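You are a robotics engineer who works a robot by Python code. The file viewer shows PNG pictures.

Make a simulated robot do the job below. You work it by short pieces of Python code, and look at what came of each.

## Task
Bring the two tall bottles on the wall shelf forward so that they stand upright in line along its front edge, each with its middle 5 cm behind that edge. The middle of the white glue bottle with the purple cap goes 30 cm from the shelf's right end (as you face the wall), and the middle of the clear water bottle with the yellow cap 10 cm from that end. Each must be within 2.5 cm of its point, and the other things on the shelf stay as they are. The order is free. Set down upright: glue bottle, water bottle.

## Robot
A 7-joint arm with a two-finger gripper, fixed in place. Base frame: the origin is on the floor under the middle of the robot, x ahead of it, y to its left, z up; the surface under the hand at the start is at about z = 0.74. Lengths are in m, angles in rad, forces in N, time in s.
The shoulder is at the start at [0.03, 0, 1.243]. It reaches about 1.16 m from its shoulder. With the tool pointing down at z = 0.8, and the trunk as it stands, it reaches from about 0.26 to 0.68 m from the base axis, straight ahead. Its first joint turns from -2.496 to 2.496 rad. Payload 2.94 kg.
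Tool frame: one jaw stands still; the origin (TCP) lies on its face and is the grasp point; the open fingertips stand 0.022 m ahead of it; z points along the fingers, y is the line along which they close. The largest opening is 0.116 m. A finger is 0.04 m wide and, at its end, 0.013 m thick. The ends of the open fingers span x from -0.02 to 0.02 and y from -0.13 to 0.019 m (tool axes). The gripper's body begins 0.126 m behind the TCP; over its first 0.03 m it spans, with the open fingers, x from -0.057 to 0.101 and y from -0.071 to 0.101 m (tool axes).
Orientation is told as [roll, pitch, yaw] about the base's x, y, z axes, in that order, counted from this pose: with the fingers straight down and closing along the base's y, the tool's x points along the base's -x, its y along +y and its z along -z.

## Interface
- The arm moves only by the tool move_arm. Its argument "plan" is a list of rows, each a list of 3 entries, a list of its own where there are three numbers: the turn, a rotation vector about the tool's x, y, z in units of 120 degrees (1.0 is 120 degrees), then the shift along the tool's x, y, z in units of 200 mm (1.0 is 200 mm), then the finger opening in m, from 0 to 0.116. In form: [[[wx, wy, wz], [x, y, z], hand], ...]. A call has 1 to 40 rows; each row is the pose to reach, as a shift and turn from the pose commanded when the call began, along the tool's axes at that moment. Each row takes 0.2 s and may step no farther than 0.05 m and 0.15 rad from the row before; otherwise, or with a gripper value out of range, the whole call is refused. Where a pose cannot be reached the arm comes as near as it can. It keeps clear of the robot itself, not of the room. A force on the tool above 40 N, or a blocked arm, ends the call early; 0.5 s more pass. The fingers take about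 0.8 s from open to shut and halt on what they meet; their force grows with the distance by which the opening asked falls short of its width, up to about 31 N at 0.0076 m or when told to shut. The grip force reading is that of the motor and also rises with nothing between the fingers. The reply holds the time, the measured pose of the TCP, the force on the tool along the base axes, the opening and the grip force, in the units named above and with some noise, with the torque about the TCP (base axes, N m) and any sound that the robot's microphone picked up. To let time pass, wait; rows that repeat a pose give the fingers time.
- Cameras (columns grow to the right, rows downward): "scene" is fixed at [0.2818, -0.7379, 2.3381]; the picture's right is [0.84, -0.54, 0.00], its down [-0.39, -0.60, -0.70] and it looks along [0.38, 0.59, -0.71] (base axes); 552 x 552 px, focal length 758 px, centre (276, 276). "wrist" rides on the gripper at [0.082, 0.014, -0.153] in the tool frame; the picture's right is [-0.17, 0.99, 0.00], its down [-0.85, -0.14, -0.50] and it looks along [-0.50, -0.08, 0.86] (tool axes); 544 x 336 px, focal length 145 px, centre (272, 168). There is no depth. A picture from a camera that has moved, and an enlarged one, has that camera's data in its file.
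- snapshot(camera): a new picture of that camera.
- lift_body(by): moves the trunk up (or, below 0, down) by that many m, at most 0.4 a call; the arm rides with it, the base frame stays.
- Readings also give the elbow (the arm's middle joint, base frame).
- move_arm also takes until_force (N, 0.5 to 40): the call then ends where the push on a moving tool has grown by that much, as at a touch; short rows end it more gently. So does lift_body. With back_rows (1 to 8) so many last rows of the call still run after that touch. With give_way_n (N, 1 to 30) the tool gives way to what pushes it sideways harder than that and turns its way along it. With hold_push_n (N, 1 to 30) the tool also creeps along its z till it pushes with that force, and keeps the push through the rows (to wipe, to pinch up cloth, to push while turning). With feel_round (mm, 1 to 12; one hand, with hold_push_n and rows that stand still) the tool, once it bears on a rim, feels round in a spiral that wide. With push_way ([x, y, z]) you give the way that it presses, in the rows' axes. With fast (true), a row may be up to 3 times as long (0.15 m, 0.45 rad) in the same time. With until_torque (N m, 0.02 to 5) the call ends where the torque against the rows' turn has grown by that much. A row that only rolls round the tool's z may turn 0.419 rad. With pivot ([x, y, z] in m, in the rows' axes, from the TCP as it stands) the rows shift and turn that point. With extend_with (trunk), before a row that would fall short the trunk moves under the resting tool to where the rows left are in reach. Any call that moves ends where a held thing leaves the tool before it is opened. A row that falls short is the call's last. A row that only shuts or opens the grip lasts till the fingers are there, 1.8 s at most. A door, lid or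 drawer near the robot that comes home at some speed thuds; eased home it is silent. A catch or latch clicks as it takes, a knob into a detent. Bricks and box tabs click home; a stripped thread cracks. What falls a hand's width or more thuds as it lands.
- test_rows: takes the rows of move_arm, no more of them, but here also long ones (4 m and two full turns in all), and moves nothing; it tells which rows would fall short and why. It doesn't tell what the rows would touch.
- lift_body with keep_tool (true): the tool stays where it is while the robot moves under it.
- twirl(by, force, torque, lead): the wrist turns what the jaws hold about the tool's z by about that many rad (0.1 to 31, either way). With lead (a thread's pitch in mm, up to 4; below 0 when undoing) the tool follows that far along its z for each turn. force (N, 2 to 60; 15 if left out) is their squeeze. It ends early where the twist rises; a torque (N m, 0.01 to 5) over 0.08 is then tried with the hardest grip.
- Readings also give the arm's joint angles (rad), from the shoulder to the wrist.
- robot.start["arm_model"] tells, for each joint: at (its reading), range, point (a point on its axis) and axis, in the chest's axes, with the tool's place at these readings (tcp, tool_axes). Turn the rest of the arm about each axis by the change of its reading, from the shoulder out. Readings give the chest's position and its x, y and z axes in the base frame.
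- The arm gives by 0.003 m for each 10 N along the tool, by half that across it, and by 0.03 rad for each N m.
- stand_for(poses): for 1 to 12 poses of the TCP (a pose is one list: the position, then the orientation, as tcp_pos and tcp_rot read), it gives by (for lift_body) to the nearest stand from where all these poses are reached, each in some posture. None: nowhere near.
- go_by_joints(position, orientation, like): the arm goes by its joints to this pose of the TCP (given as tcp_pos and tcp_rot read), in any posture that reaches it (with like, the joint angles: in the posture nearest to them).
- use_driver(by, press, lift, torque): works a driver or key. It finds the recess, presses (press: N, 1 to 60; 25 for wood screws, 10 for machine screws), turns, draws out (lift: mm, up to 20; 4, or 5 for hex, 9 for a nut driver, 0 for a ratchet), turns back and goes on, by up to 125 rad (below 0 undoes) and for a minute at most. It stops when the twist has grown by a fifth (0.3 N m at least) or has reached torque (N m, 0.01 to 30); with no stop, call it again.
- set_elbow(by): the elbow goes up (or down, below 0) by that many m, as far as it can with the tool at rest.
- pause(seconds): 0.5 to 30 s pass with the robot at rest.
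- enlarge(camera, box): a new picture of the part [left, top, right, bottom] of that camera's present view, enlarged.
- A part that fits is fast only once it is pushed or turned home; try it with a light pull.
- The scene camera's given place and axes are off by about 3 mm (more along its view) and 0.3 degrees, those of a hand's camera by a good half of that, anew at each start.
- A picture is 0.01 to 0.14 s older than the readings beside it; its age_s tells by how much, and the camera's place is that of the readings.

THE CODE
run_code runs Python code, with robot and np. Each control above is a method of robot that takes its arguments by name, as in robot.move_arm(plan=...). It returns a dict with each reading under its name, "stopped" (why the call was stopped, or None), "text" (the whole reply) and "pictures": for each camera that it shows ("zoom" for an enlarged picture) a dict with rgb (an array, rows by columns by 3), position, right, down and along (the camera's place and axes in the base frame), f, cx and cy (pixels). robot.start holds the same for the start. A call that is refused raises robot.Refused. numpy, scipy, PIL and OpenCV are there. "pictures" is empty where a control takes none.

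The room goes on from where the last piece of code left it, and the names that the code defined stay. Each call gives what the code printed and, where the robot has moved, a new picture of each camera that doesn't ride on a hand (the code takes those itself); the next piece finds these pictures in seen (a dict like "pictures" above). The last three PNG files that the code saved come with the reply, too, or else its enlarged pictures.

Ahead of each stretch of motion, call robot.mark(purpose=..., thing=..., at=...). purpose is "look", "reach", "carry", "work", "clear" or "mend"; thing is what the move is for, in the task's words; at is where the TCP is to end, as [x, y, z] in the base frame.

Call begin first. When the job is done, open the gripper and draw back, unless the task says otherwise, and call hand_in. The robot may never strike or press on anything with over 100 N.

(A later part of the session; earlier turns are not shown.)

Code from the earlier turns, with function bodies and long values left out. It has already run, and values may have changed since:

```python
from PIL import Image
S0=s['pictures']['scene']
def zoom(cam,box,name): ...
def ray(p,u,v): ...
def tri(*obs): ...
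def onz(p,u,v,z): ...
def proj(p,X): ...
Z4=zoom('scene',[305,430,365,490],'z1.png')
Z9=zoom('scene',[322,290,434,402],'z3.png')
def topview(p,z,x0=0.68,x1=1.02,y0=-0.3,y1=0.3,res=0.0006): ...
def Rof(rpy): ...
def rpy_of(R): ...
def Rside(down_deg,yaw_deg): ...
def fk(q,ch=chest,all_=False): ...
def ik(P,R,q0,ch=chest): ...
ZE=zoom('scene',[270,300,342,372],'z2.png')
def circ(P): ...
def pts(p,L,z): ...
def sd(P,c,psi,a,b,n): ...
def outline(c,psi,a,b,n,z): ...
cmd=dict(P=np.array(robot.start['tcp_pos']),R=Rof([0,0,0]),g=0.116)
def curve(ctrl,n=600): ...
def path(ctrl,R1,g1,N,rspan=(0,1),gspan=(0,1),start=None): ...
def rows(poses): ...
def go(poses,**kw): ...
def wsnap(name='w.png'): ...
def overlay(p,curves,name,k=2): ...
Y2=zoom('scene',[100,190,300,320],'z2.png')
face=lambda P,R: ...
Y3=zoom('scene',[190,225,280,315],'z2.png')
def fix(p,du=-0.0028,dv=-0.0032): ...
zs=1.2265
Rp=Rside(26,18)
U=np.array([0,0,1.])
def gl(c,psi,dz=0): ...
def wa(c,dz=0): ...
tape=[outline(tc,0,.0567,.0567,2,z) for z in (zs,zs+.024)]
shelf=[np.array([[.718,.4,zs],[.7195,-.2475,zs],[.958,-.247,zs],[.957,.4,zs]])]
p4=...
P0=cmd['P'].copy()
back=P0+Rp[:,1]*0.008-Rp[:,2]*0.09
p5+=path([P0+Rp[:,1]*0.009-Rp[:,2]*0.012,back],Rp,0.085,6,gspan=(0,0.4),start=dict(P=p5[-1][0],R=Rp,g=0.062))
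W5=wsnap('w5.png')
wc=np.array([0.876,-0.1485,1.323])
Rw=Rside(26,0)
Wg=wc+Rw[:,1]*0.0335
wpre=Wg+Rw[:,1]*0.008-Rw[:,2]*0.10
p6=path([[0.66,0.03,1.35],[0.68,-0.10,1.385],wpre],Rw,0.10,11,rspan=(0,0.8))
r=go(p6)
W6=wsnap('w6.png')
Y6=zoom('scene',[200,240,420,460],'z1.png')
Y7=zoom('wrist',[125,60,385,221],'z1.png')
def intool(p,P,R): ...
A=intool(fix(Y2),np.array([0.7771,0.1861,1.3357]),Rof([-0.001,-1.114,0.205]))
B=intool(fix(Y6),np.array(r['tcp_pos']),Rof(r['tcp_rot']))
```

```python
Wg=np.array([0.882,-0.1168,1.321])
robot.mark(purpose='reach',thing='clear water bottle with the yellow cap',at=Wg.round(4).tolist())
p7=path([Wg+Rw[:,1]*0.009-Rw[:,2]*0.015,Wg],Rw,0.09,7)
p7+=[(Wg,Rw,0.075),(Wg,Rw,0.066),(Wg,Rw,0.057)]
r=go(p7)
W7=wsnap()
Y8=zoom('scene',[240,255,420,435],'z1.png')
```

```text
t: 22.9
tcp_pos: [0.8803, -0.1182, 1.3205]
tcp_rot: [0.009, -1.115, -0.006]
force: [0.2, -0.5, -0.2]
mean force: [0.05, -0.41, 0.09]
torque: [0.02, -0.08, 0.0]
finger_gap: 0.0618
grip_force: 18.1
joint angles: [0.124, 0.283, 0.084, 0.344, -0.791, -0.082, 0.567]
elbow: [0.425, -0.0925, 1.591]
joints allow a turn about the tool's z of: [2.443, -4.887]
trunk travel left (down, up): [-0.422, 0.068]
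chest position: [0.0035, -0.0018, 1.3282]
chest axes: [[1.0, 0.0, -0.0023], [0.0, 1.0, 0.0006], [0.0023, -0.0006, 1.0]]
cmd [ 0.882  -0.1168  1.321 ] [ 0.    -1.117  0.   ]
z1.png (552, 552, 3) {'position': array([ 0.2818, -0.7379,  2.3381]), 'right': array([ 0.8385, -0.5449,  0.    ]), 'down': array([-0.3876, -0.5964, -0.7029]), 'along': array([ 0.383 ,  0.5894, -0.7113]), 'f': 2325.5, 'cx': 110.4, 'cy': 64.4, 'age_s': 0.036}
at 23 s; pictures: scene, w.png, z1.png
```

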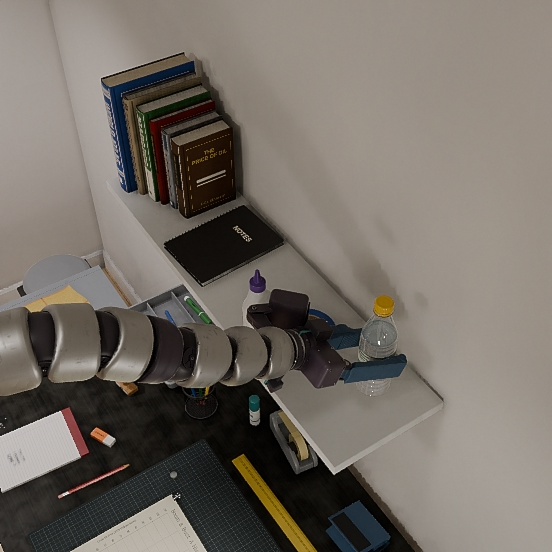

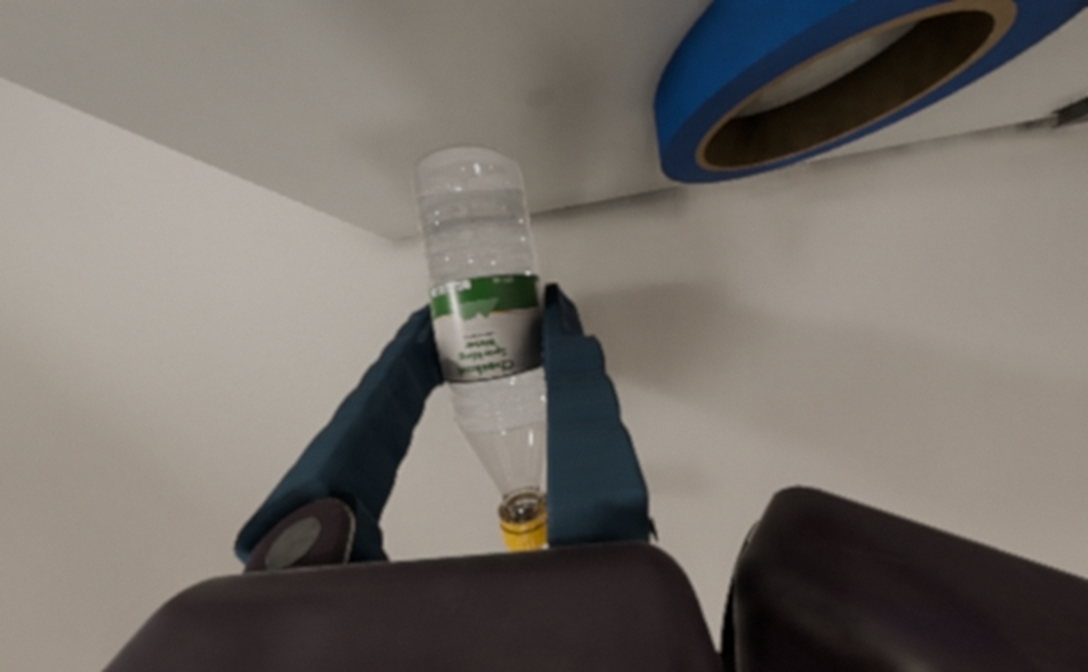

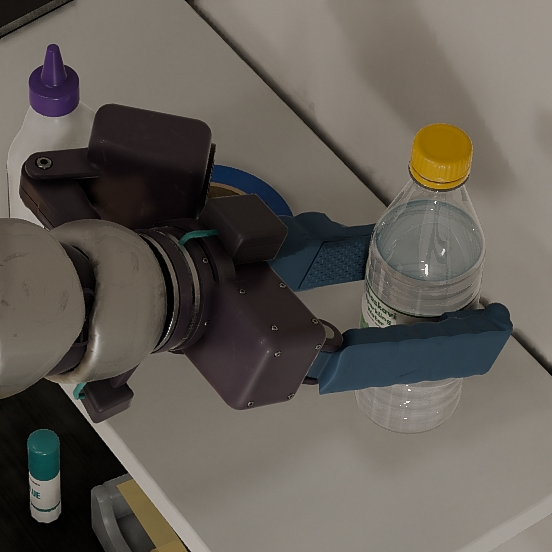

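```python
Pm=np.array(r['tcp_pos']);Rm=Rof(r['tcp_rot'])
print('cap now',onz(fix(Y8),443,144,zs+.218),'before',onz(fix(Z9),308,60,zs+.218))
woff=Rm.T@(np.array([0.8755,-0.1495,Pm[2]])-Pm)
Wp=Wg+[-0.1065,0.002,0]
robot.mark(purpose='carry',thing='clear water bottle with the yellow cap',at=Wp.round(4).tolist())
p8=path([Wg+U*0.035,Wp+U*0.04,Wp+U*0.011],Rw,0.057,10)
r=go(p8)
W8=wsnap()
Y9=zoom('scene',[270,305,445,480],'z1.png')
Pm=np.array(r['tcp_pos']);Rm=Rof(r['tcp_rot']);c=Pm+Rm@woff;print(c)
overlay(fix(Y9),wa(c,c[2]-1.3205)+tape+shelf,'z1.png')
overlay(W8,wa(c,c[2]-1.3205)+tape+shelf,'w.png')
```

```text
cap now [ 0.876353   -0.14715925  1.4445    ] before [ 0.876101   -0.14755707  1.4445    ]
t: 24.7
tcp_pos: [0.7874, -0.1149, 1.3456]
tcp_rot: [-0.004, -1.118, 0.001]
force: [-0.3, -0.3, -0.6]
torque: [0.02, -0.01, -0.01]
finger_gap: 0.0572
grip_force: 0.1
joint angles: [0.257, 0.19, -0.016, 0.463, -0.534, -0.15, 0.408]
elbow: [0.3601, -0.0769, 1.6431]
joints allow a turn about the tool's z of: [4.712, -4.363]
trunk travel left (down, up): [-0.421, 0.069]
chest position: [0.003, -0.0016, 1.3278]
chest axes: [[1.0, 0.0, -0.002], [0.0, 1.0, 0.0005], [0.002, -0.0005, 1.0]]
stopped in row 8: the held thing left the tool; the commanded pose is now the measured one
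cmd [ 0.7874 -0.1149  1.3456] [-4.000e-03 -1.118e+00  1.000e-03]
z1.png (552, 552, 3) {'position': array([ 0.2818, -0.7379,  2.3381]), 'right': array([ 0.8385, -0.5449,  0.    ]), 'down': array([-0.3876, -0.5964, -0.7029]), 'along': array([ 0.383 ,  0.5894, -0.7113]), 'f': 2391.9, 'cx': 18.9, 'cy': -91.5, 'age_s': 0.025}
[ 0.78245328 -0.14617672  1.34576418]
at 25 s; pictures: scene, z1.png, w.png
```

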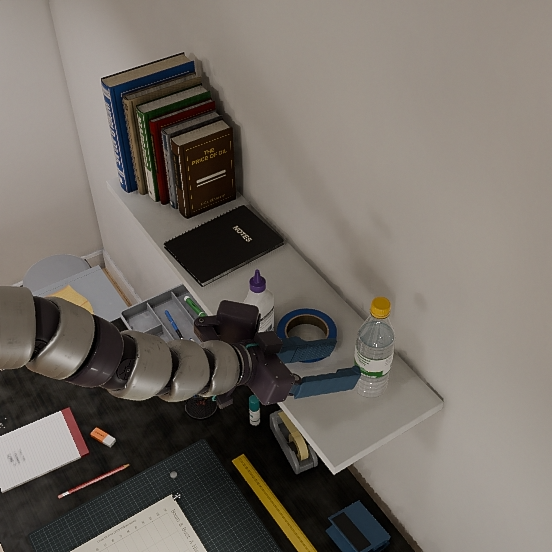

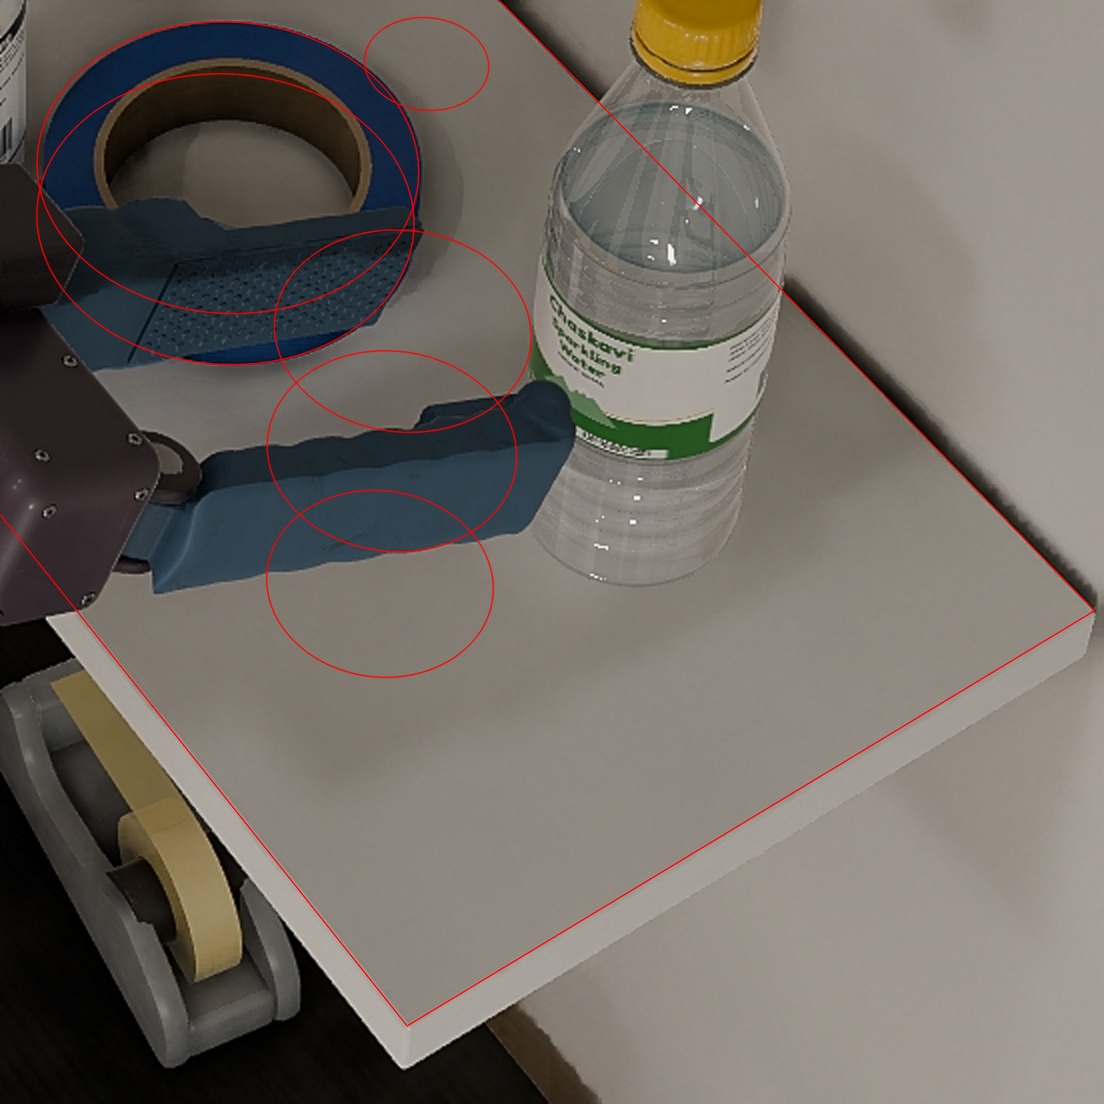

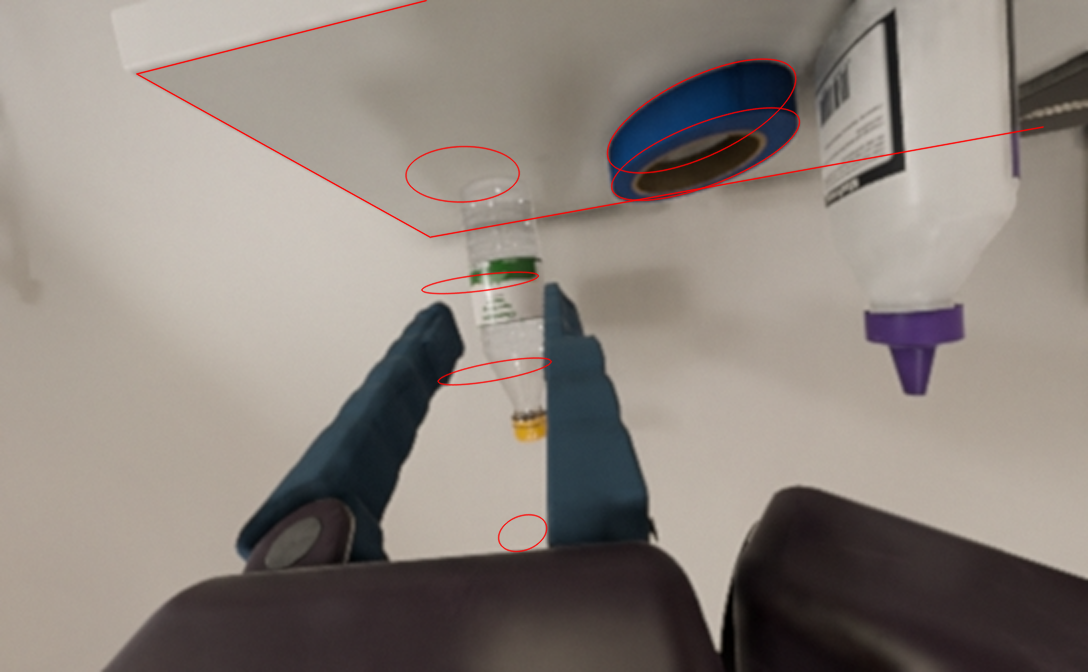

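```python
Pm8=np.array(r['tcp_pos']);Rm8=Rof(r['tcp_rot'])
X1=zoom('scene',[275,320,370,415],'z1.png')
X2=zoom('wrist',[70,140,330,301],'z2.png')
X3=zoom('scene',[318,290,430,402],'z3.png')
overlay(X1,[],'z1.png');overlay(X2,[],'z2.png')
```

```text
z1.png (552, 552, 3) {'position': array([ 0.2818, -0.7379,  2.3381]), 'right': array([ 0.8385, -0.5449,  0.    ]), 'down': array([-0.3876, -0.5964, -0.7029]), 'along': array([ 0.383 ,  0.5894, -0.7113]), 'f': 4406.1, 'cx': 5.8, 'cy': -255.7, 'age_s': 0.025}
z2.png (336, 544, 3) {'position': array([ 0.6138, -0.1008,  1.3394]), 'right': array([0.0725, 0.9863, 0.1482]), 'down': array([-0.0799, -0.1424,  0.9866]), 'along': array([ 0.9942, -0.0834,  0.0685]), 'f': 302.8, 'cx': 422.3, 'cy': 58.4, 'age_s': 0.03}
z3.png (552, 552, 3) {'position': array([ 0.2818, -0.7379,  2.3381]), 'right': array([ 0.8385, -0.5449,  0.    ]), 'down': array([-0.3876, -0.5964, -0.7029]), 'along': array([ 0.383 ,  0.5894, -0.7113]), 'f': 3737.4, 'cx': -207.0, 'cy': -69.0, 'age_s': 0.025}
at 25 s; pictures: z3.png, z1.png, z2.png
```

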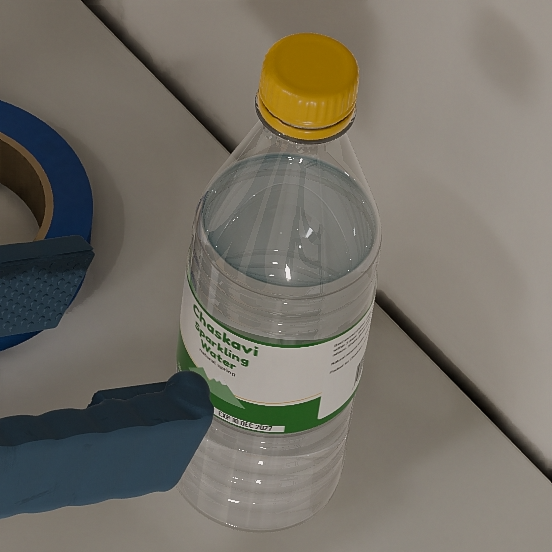

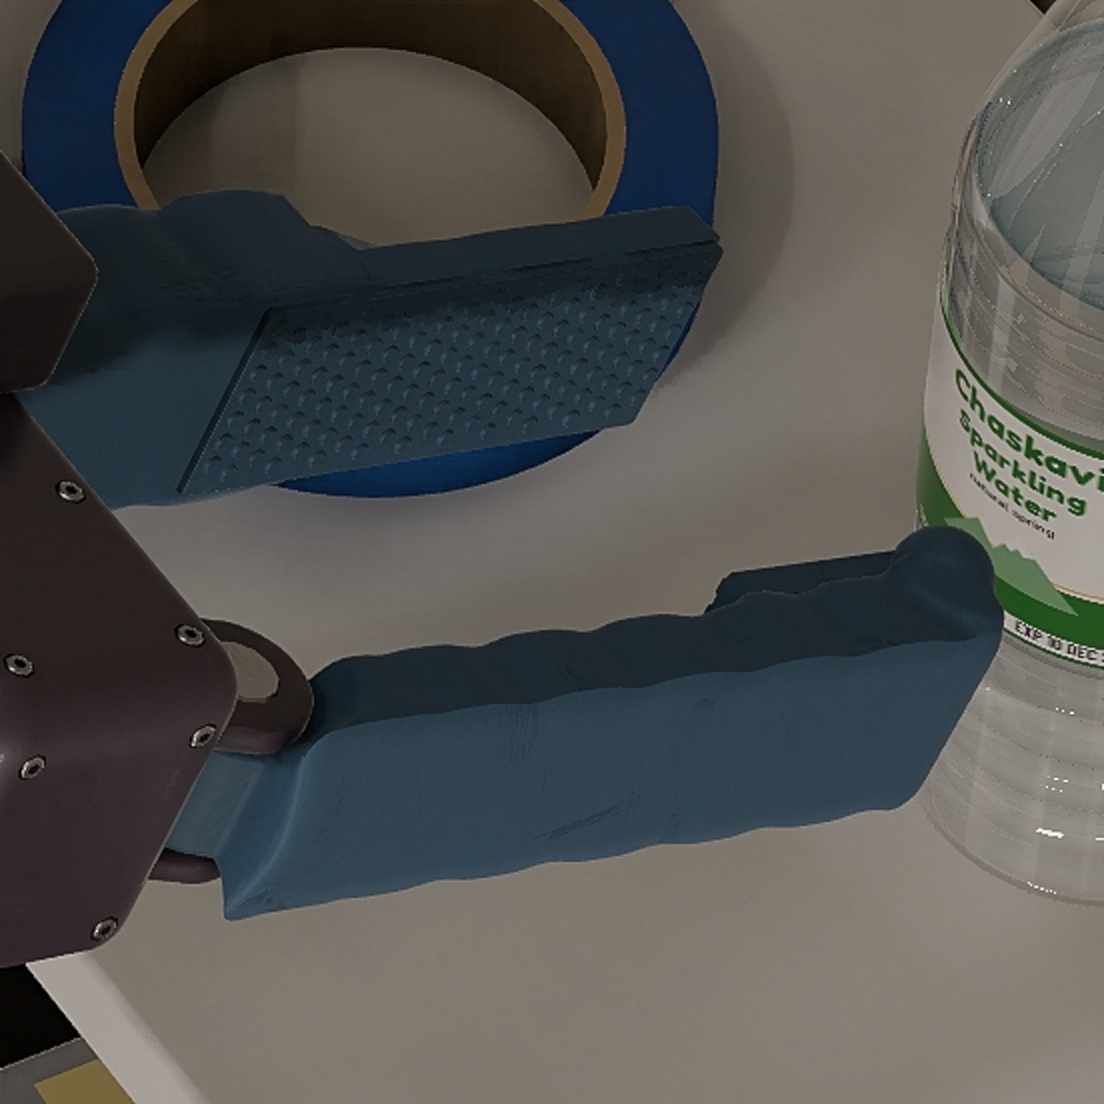

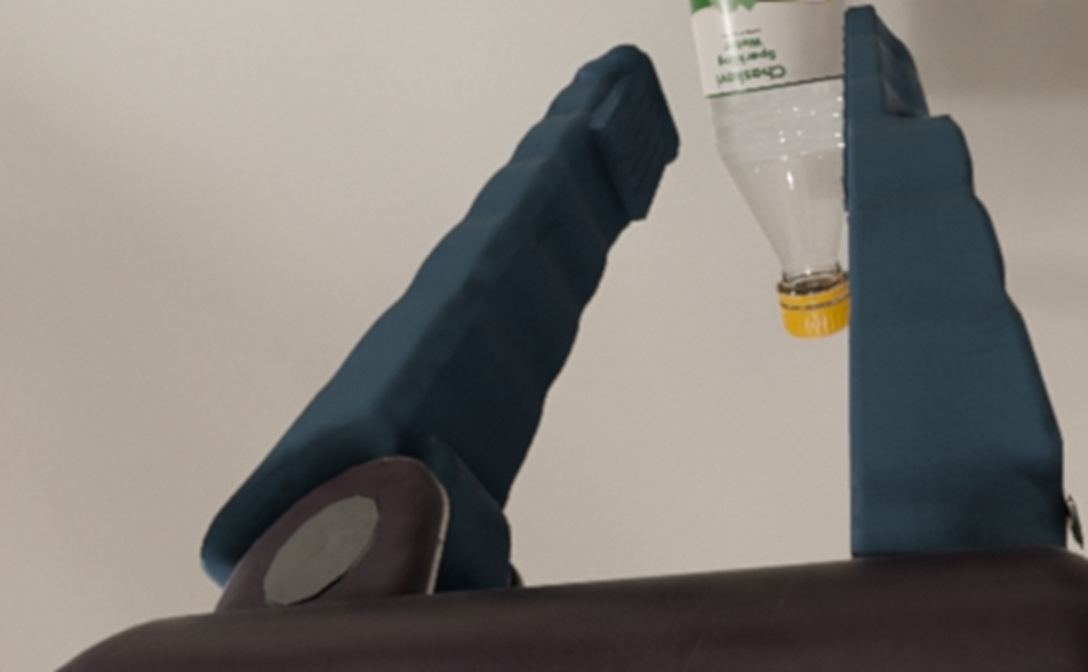

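```python
def onx(cam,u,v,xx):
    o,d=ray(cam,u,v);return (o+d*(xx-o[0])/d[0]).round(4)
A=intool(fix(X1),Pm8,Rm8);B=intool(X2,Pm8,Rm8)
print('fixed top edge',[onx(A,u/2,v/2,-.018) for u,v in ((272,315),(720,248))])
print('fixed low edge',[onx(A,u/2,v/2,.018) for u,v in ((183,493),(632,423))])
for xx in (-.015,-.018): print('pad top edge',[onx(A,u/2,v/2,xx) for u,v in ((728,574),(895,550))])
print('pad rear top',tri((A,728/2,574/2),(B,646/2,217/2)))
print('finger top inner',[onx(A,u/2,v/2,-.02) for u,v in ((345,658),(530,631),(700,614),(935,526),(995,575))])
print('finger top outer',[onx(A,u/2,v/2,-.02) for u,v in ((320,738),(650,686),(990,635))])
print('wrist top',[onx(B,u/2,v/2,-.017) for u,v in ((646,217),(663,170),(679,148),(630,222),(510,500))])
print('wrist low',[onx(B,u/2,v/2,.017) for u,v in ((603,126),(630,80),(640,52),(590,128),(430,390))])
print('pivot',onx(B,322/2,548/2,.022))
for nm,p,P,R in (('0.08',Y3,[0.7771,0.1861,1.3357],[-0.001,-1.114,0.205]),):
    C=intool(fix(p),np.array(P),Rof(R));print(nm,[onx(C,u/2,v/2,-.017) for u,v in ((708,531),(875,526),(915,502))])
print('water',circ(pts(fix(X3),[(180,492),(210,519),(250,531),(295,524),(325,503),(341,478)],zs+0.004)),onz(fix(X3),311,65,zs+.218))
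```

```text
fixed top edge [array([-0.018 ,  0.0009, -0.0679]), array([-0.018 ,  0.0018,  0.0209])]
fixed low edge [array([ 0.018 ,  0.0038, -0.064 ]), array([0.018 , 0.0037, 0.0249])]
pad top edge [array([-0.015 , -0.0567, -0.0252]), array([-0.015 , -0.0576,  0.0073])]
pad top edge [array([-0.018 , -0.0593, -0.0291]), array([-0.018 , -0.0602,  0.0032])]
pad rear top (array([-0.0146, -0.0566, -0.0248]), [0.0002, 0.0002])
finger top inner [array([-0.02  , -0.064 , -0.1056]), array([-0.02  , -0.0649, -0.0726]), array([-0.02  , -0.0672, -0.0423]), array([-0.02  , -0.0589,  0.0113]), array([-0.02  , -0.0696,  0.014 ])]
finger top outer [array([-0.02  , -0.0765, -0.1198]), array([-0.02  , -0.078 , -0.0609]), array([-0.02  , -0.08  ,  0.0037])]
wrist top [array([-0.017 , -0.0587, -0.0214]), array([-0.017 , -0.0599,  0.0016]), array([-0.017 , -0.0576,  0.0135]), array([-0.017 , -0.0629, -0.0226]), array([-0.017 , -0.0612, -0.0963])]
wrist low [array([ 0.017 , -0.0557, -0.0287]), array([ 0.017 , -0.0568, -0.0038]), array([ 0.017 , -0.0599,  0.0162]), array([ 0.017 , -0.0589, -0.0287]), array([ 0.017 , -0.0554, -0.0997])]
pivot [ 0.022  -0.0505 -0.1219]
0.08 [array([-0.017 , -0.0775, -0.0302]), array([-0.017 , -0.0842,  0.0007]), array([-0.017 , -0.0805,  0.014 ])]
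water (array([ 0.8714, -0.1454,  0.0319]), np.float64(0.0006)) [ 0.87018522 -0.14632848  1.4445    ]
at 25 s; pictures: none, as the robot has not moved
```

```python
cmd.update(P=Pm8.copy(),R=Rm8,g=0.057)
Wg=np.array([0.886,-0.116,1.319])
robot.mark(purpose='mend',thing='clear water bottle with the yellow cap',at=Wg.round(4).tolist())
P0=cmd['P'].copy()
p9=[(P0+[0.001,0.002,0],Rw,0.08),(P0+[0.004,0.005,-0.001],Rw,0.096)]
p9+=path([P0+[0.03,0.009,-0.007],Wg+[-0.012,0.010,0.003],Wg],Rw,0.096,8,start=dict(P=p9[-1][0],R=Rw,g=0.096))
p9+=[(Wg,Rw,0.076),(Wg,Rw,0.064),(Wg,Rw,0.0)]
r=go(p9)
W9=wsnap()
Y10=zoom('scene',[300,285,420,405],'z1.png')
```

```text
t: 29.0
tcp_pos: [0.8845, -0.1166, 1.3199]
tcp_rot: [-0.014, -1.115, 0.015]
force: [0.8, -1.9, 2.4]
mean force: [0.01, -0.9, 1.26]
torque: [-0.07, -0.01, 0.02]
finger_gap: 0.0588
grip_force: 28.8
joint angles: [0.126, 0.288, 0.077, 0.339, -0.796, -0.08, 0.576]
elbow: [0.4285, -0.0894, 1.5886]
joints allow a turn about the tool's z of: [2.443, -5.061]
trunk travel left (down, up): [-0.421, 0.069]
chest position: [0.0032, -0.0019, 1.3279]
chest axes: [[1.0, 0.0, -0.0021], [0.0, 1.0, 0.0007], [0.0021, -0.0007, 1.0]]
cmd [ 0.886 -0.116  1.319] [ 0.    -1.117  0.   ]
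z1.png (552, 552, 3) {'position': array([ 0.2818, -0.7379,  2.3381]), 'right': array([ 0.8385, -0.5449,  0.    ]), 'down': array([-0.3876, -0.5964, -0.7029]), 'along': array([ 0.383 ,  0.5894, -0.7113]), 'f': 3488.2, 'cx': -110.4, 'cy': -41.4, 'age_s': 0.048}
at 29 s; pictures: scene, w.png, z1.png
```

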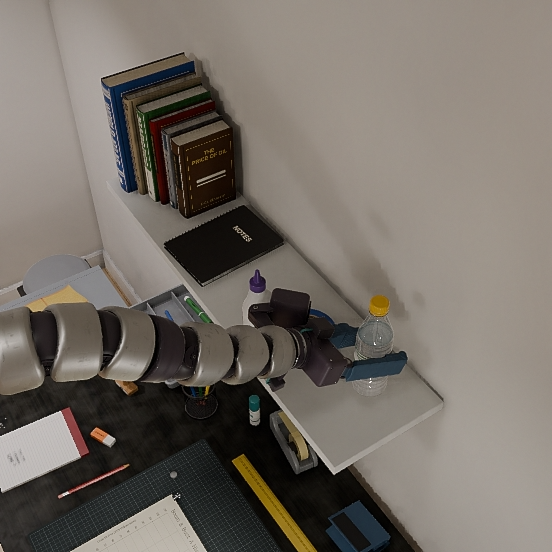

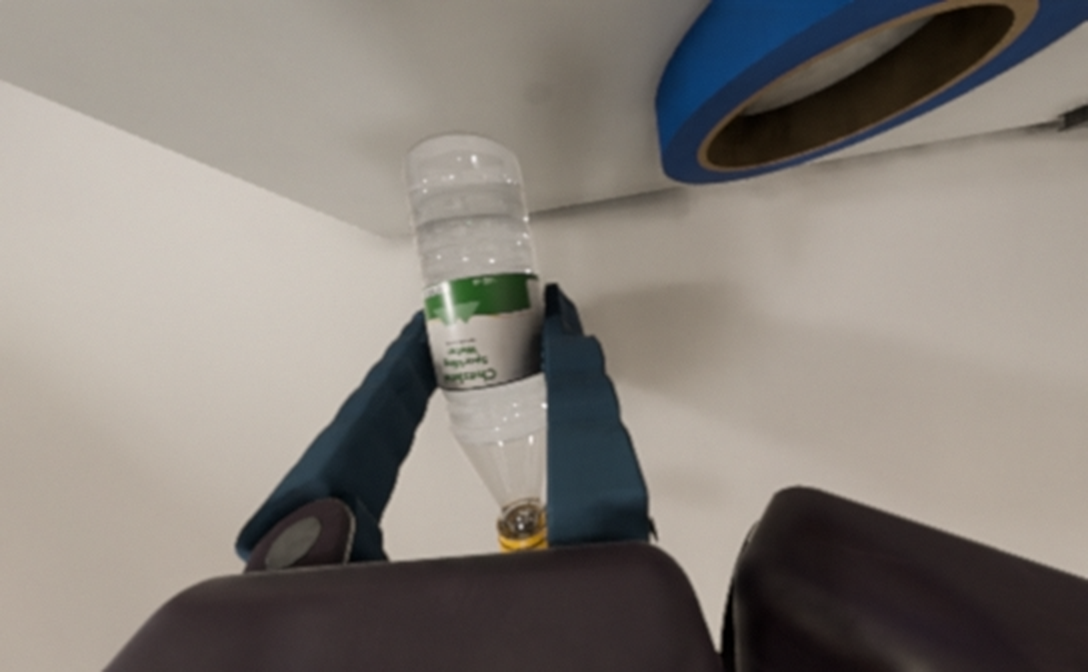

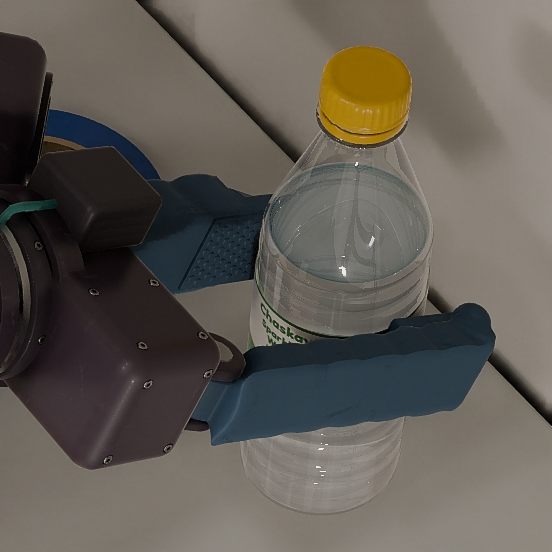

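```python
Pm9=np.array(r['tcp_pos']);Rm9=Rof(r['tcp_rot'])
print('cap',onz(fix(Y10),367,75,zs+.218),'base',circ(pts(fix(Y10),[(243,462),(262,492),(290,509),(325,514),(360,505),(388,483),(400,458)],zs+0.004)))
robot.mark(purpose='carry',thing='clear water bottle with the yellow cap',at=[0.784,-0.117,1.32])
r=go(path([Wg+[-0.002,0,0.014]],Rw,0.0,4))
W10=wsnap()
Y11=zoom('scene',[300,285,420,405],'z1.png')
```

```text
cap [ 0.87098011 -0.14198259  1.4445    ] base (array([ 0.8719, -0.1441,  0.0312]), np.float64(0.0008))
t: 30.1
tcp_pos: [0.8836, -0.1171, 1.3351]
tcp_rot: [0.011, -1.114, -0.007]
force: [-1.2, -0.5, -3.4]
torque: [0.12, -0.04, 0.01]
finger_gap: 0.0588
grip_force: 29.0
joint angles: [0.108, 0.279, 0.094, 0.337, -0.916, -0.072, 0.682]
elbow: [0.424, -0.0898, 1.5961]
joints allow a turn about the tool's z of: [2.443, -5.236]
trunk travel left (down, up): [-0.421, 0.069]
chest position: [0.0038, -0.0017, 1.3278]
chest axes: [[1.0, 0.0, -0.0025], [0.0, 1.0, 0.0006], [0.0025, -0.0006, 1.0]]
cmd [ 0.884 -0.116  1.333] [ 0.    -1.117  0.   ]
z1.png (552, 552, 3) {'position': array([ 0.2818, -0.7379,  2.3381]), 'right': array([ 0.8385, -0.5449,  0.    ]), 'down': array([-0.3876, -0.5964, -0.7029]), 'along': array([ 0.383 ,  0.5894, -0.7113]), 'f': 3488.2, 'cx': -110.4, 'cy': -41.4, 'age_s': 0.02}
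at 30 s; pictures: scene, w.png, z1.png
```

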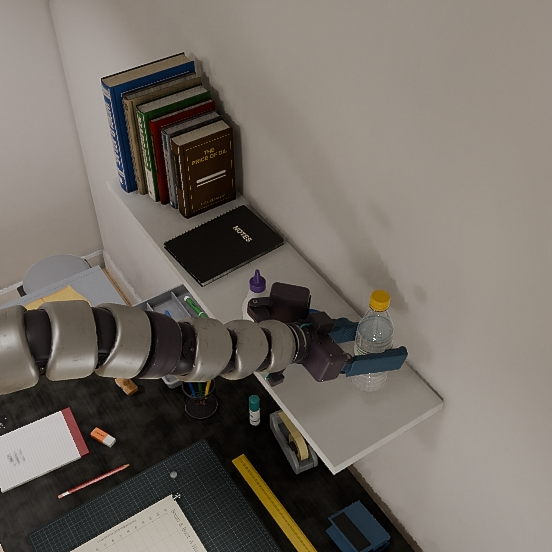

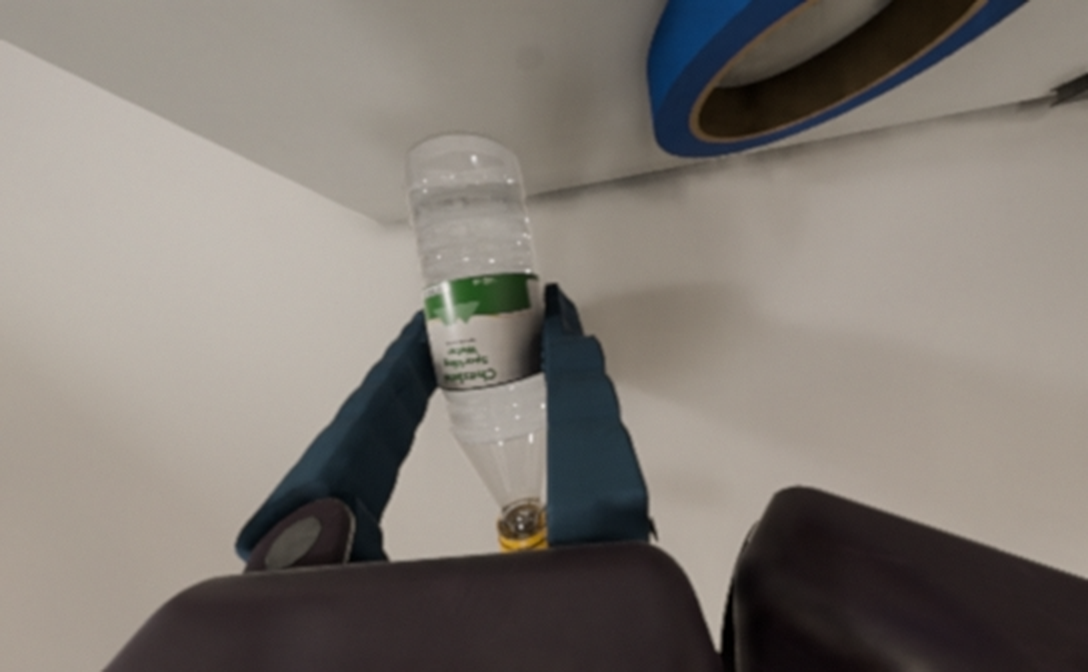

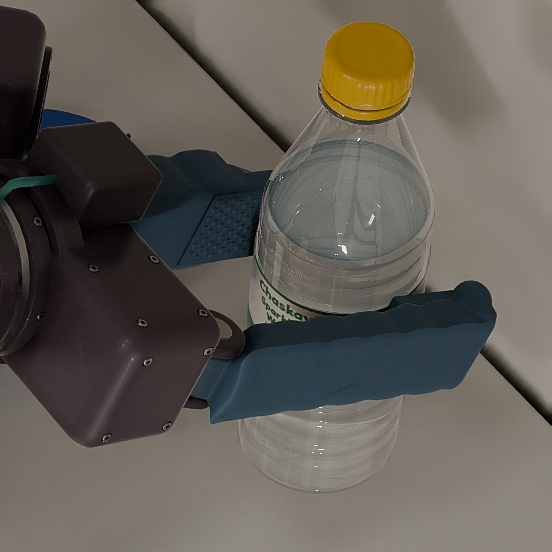

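```python
Wp=np.array([0.7825,-0.119,1.319])
robot.mark(purpose='carry',thing='clear water bottle with the yellow cap',at=Wp.round(4).tolist())
r=go(path([Wp+[0.01,0,0.017],Wp+U*0.009],Rw,0.0,9))
assert not r['stopped']
r=go([(Wp+U*d,Rw,0.0) for d in (0.005,0.002,0.0005,-0.001,-0.0025,-0.004,-0.0055,-0.007)],until_force=4.5)
W11=wsnap()
Y12=zoom('scene',[270,305,445,480],'z1.png')
```

```text
t: 32.4
tcp_pos: [0.7832, -0.1188, 1.3291]
tcp_rot: [0.012, -1.117, -0.008]
force: [-0.1, 0.0, -3.9]
torque: [0.13, -0.05, -0.02]
finger_gap: 0.0588
grip_force: 28.4
joint angles: [0.276, 0.197, -0.026, 0.471, -0.522, -0.169, 0.398]
elbow: [0.3609, -0.0841, 1.6349]
joints allow a turn about the tool's z of: [4.538, -4.363]
trunk travel left (down, up): [-0.421, 0.069]
chest position: [0.003, 0.0003, 1.3279]
chest axes: [[1.0, 0.0, -0.0022], [0.0, 1.0, 0.0006], [0.0022, -0.0006, 1.0]]
cmd [ 0.7825 -0.119   1.328 ] [ 0.    -1.117  0.   ]
t: 34.2
tcp_pos: [0.7817, -0.1181, 1.3199]
tcp_rot: [0.004, -1.111, 0.0]
force: [-0.1, -0.2, -3.5]
torque: [0.11, -0.02, 0.01]
finger_gap: 0.0588
grip_force: 28.4
joint angles: [0.284, 0.201, -0.04, 0.473, -0.503, -0.176, 0.396]
elbow: [0.3656, -0.0799, 1.6271]
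joints allow a turn about the tool's z of: [4.363, -4.363]
trunk travel left (down, up): [-0.421, 0.069]
chest position: [0.0028, 0.0004, 1.3279]
chest axes: [[1.0, 0.0, -0.0021], [0.0, 1.0, 0.0005], [0.0021, -0.0005, 1.0]]
stopped in row 7: the force on the tool changed by as much as was asked; the commanded pose now lies on the row's line, as far along as the tool got
cmd [ 0.7817 -0.1181  1.3199] [ 0.004 -1.111  0.   ]
z1.png (552, 552, 3) {'position': array([ 0.2818, -0.7379,  2.3381]), 'right': array([ 0.8385, -0.5449,  0.    ]), 'down': array([-0.3876, -0.5964, -0.7029]), 'along': array([ 0.383 ,  0.5894, -0.7113]), 'f': 2391.9, 'cx': 18.9, 'cy': -91.5, 'age_s': 0.029}
at 34 s; pictures: scene, w.png, z1.png
```

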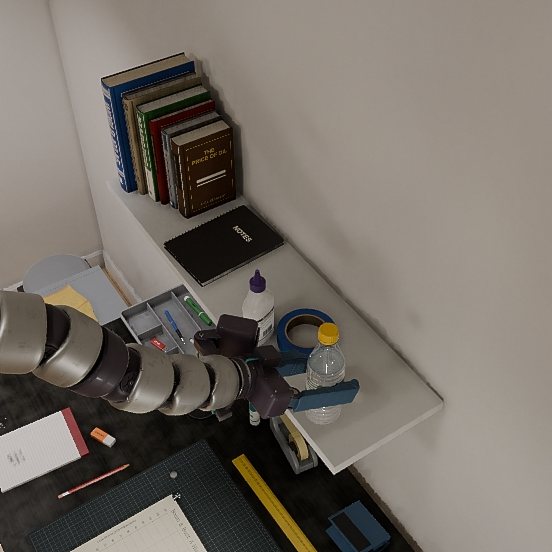

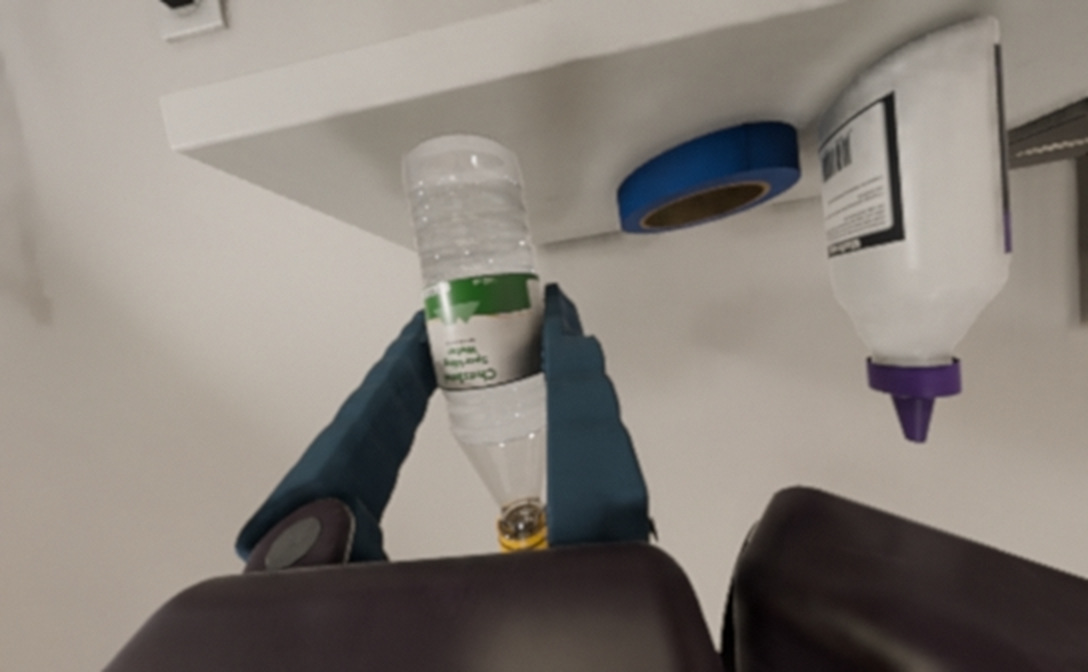

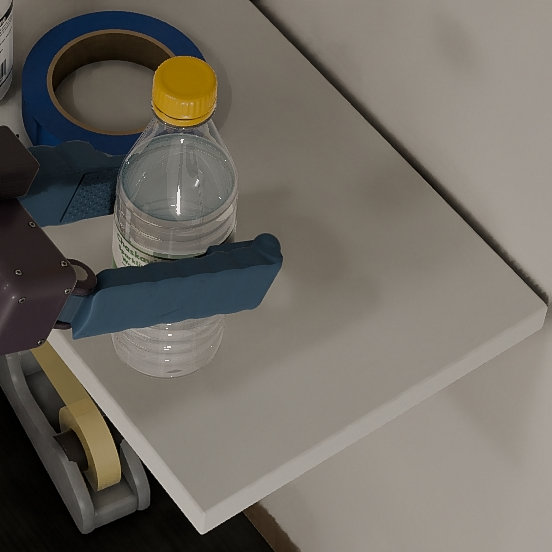

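```python
c=onz(fix(Y12),185,76,zs+.218);print('cap',c)
assert np.hypot(c[0]-0.7685,c[1]+0.1475)<0.008
cmd.update(P=np.array([0.7825,-0.119,1.3195]),R=Rw,g=0.0)
P0=cmd['P']-U*0.0008
back=P0+Rw[:,1]*0.011-Rw[:,2]*0.18
robot.mark(purpose='clear',thing='clear water bottle with the yellow cap',at=back.round(4).tolist())
p=[(P0,Rw,0.058),(P0,Rw,0.068),(P0+Rw[:,1]*0.002,Rw,0.083)]
p+=path([P0+Rw[:,1]*0.012-Rw[:,2]*0.004,P0+Rw[:,1]*0.011-Rw[:,2]*0.05,back],Rw,0.10,9,gspan=(0,0.1),start=dict(P=p[-1][0],R=Rw,g=0.083))
r=go(p)
W12=wsnap()
Y13=zoom('scene',[225,255,450,480],'z1.png')
Y14=zoom('scene',[272,318,384,430],'z2.png')
```

```text
cap [ 0.76820469 -0.1446888   1.4445    ]
t: 37.8
tcp_pos: [0.6198, -0.1104, 1.4006]
tcp_rot: [-0.001, -1.115, 0.003]
force: [1.0, -0.5, 0.5]
torque: [0.02, 0.01, -0.02]
finger_gap: 0.0995
grip_force: 0.0
joint angles: [0.363, 0.028, -0.002, 0.616, -0.621, -0.195, 0.374]
elbow: [0.212, -0.0671, 1.7131]
joints allow a turn about the tool's z of: [4.712, -4.363]
trunk travel left (down, up): [-0.421, 0.069]
chest position: [0.0016, -0.0009, 1.3267]
chest axes: [[1.0, 0.0, -0.0011], [0.0, 1.0, 0.0004], [0.0011, -0.0004, 1.0]]
cmd [ 0.6207 -0.108   1.3976] [ 0.    -1.117  0.   ]
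z1.png (552, 552, 3) {'position': array([ 0.2818, -0.7379,  2.3381]), 'right': array([ 0.8385, -0.5449,  0.    ]), 'down': array([-0.3876, -0.5964, -0.7029]), 'along': array([ 0.383 ,  0.5894, -0.7113]), 'f': 1860.4, 'cx': 125.1, 'cy': 51.5, 'age_s': 0.046}
z2.png (552, 552, 3) {'position': array([ 0.2818, -0.7379,  2.3381]), 'right': array([ 0.8385, -0.5449,  0.    ]), 'down': array([-0.3876, -0.5964, -0.7029]), 'along': array([ 0.383 ,  0.5894, -0.7113]), 'f': 3737.4, 'cx': 19.7, 'cy': -207.0, 'age_s': 0.046}
at 38 s; pictures: scene, w.png, z1.png, z2.png
```

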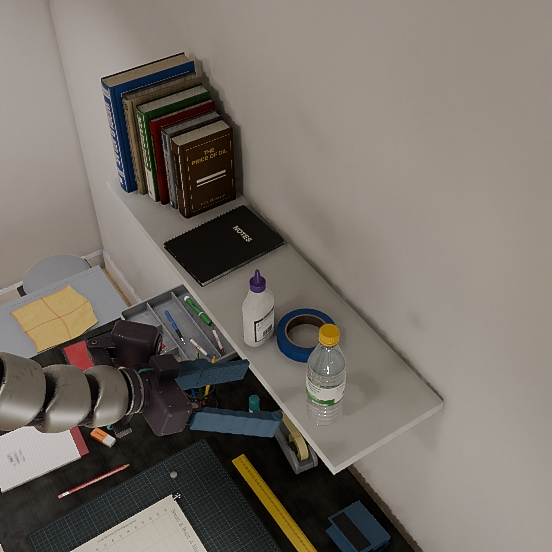

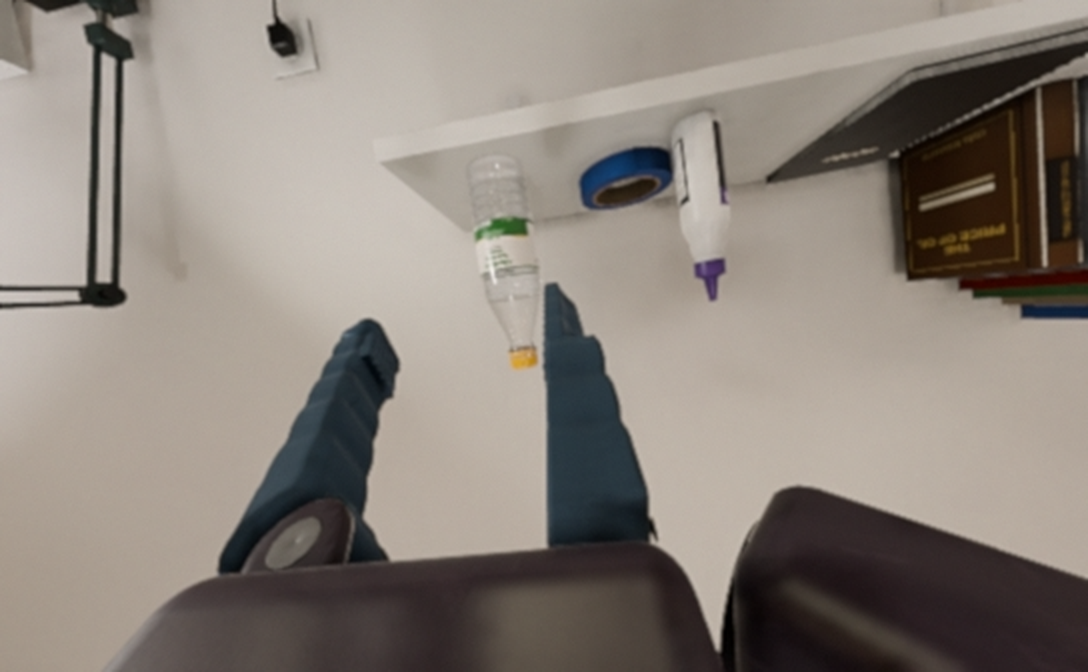

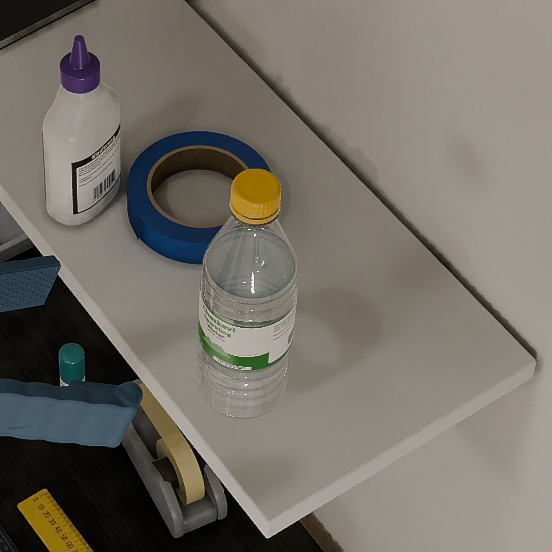

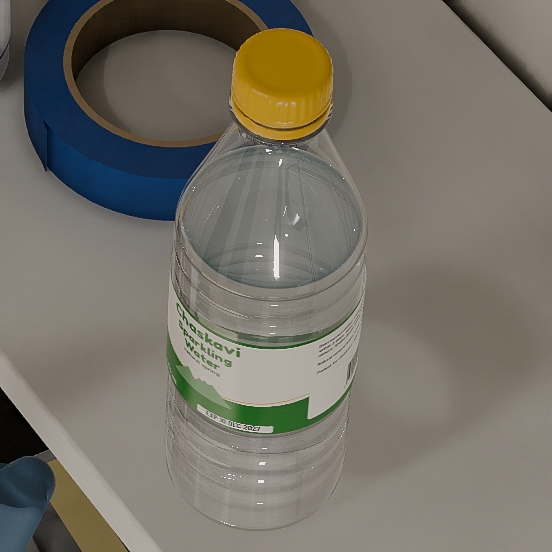

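```python
cn=tri((fix(Z4),273,345),(W12,381/2,162/2),(W6,123/2,29/2))[0]
g=tri((fix(Y13),79,38),(W12,714/2,299/2))[0];w=tri((fix(Y14),283,62),(W12,525/2,366/2))[0]
print('corner',cn,'glue',(g-cn).round(4),'water',(w-cn).round(4))
print('water base',circ(pts(fix(Y14),[(167,465),(183,502),(215,523),(255,531),(295,524),(328,501),(344,468)],zs+0.004)))
print('tape moved',(onz(fix(Y13),198,187,zs+.024)-onz(fix(ZE),283,238,zs+.024)).round(4))
```

```text
corner [ 0.7194 -0.2467  1.2253] glue [0.047  0.3086 0.175 ] water [0.0482 0.0989 0.2186]
water base (array([ 0.7681, -0.1483,  0.0317]), np.float64(0.0006))
tape moved [-0.0021  0.0008  0.    ]
at 38 s; pictures: none, as the robot has not moved
```

```python
ZE2=zoom('scene',[270,300,342,372],'z2.png')
Image.fromarray(np.hstack([ZE['rgb'],ZE2['rgb'],np.clip(np.abs(ZE['rgb'].astype(int)-ZE2['rgb'])*3,0,255).astype(np.uint8)])).save('z2.png')
S1=robot.snapshot(camera='scene')['pictures']['scene']
Image.fromarray(np.clip(np.abs(S0['rgb'].astype(int)-S1['rgb'])*3,0,255).astype(np.uint8)).save('z1.png')
```

```text
z2.png (552, 552, 3) {'position': array([ 0.2818, -0.7379,  2.3381]), 'right': array([ 0.8385, -0.5449,  0.    ]), 'down': array([-0.3876, -0.5964, -0.7029]), 'along': array([ 0.383 ,  0.5894, -0.7113]), 'f': 5813.7, 'cx': 46.0, 'cy': -184.0, 'age_s': 0.046}
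at 38 s; pictures: z2.png, z1.png
```

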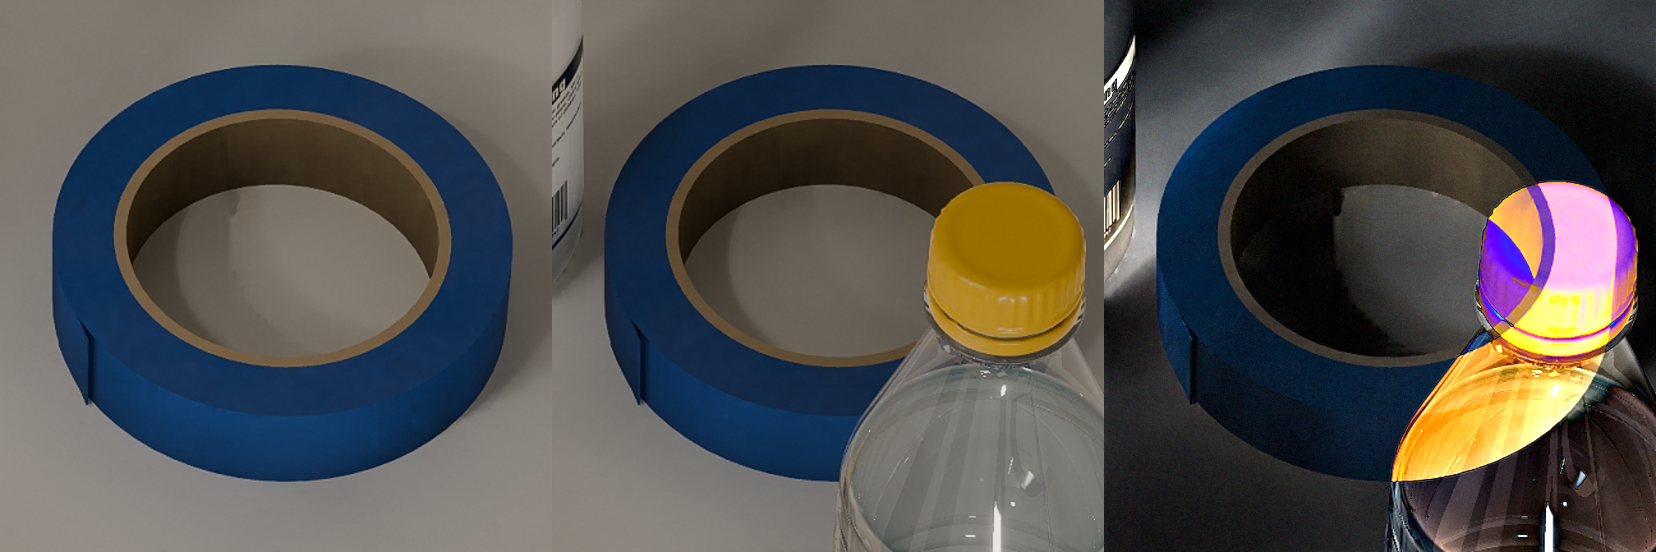

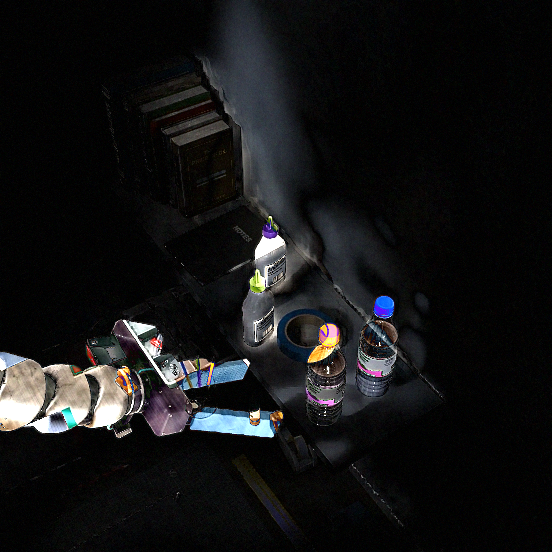

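Request:
hand_in()

```text
Handed in.
```

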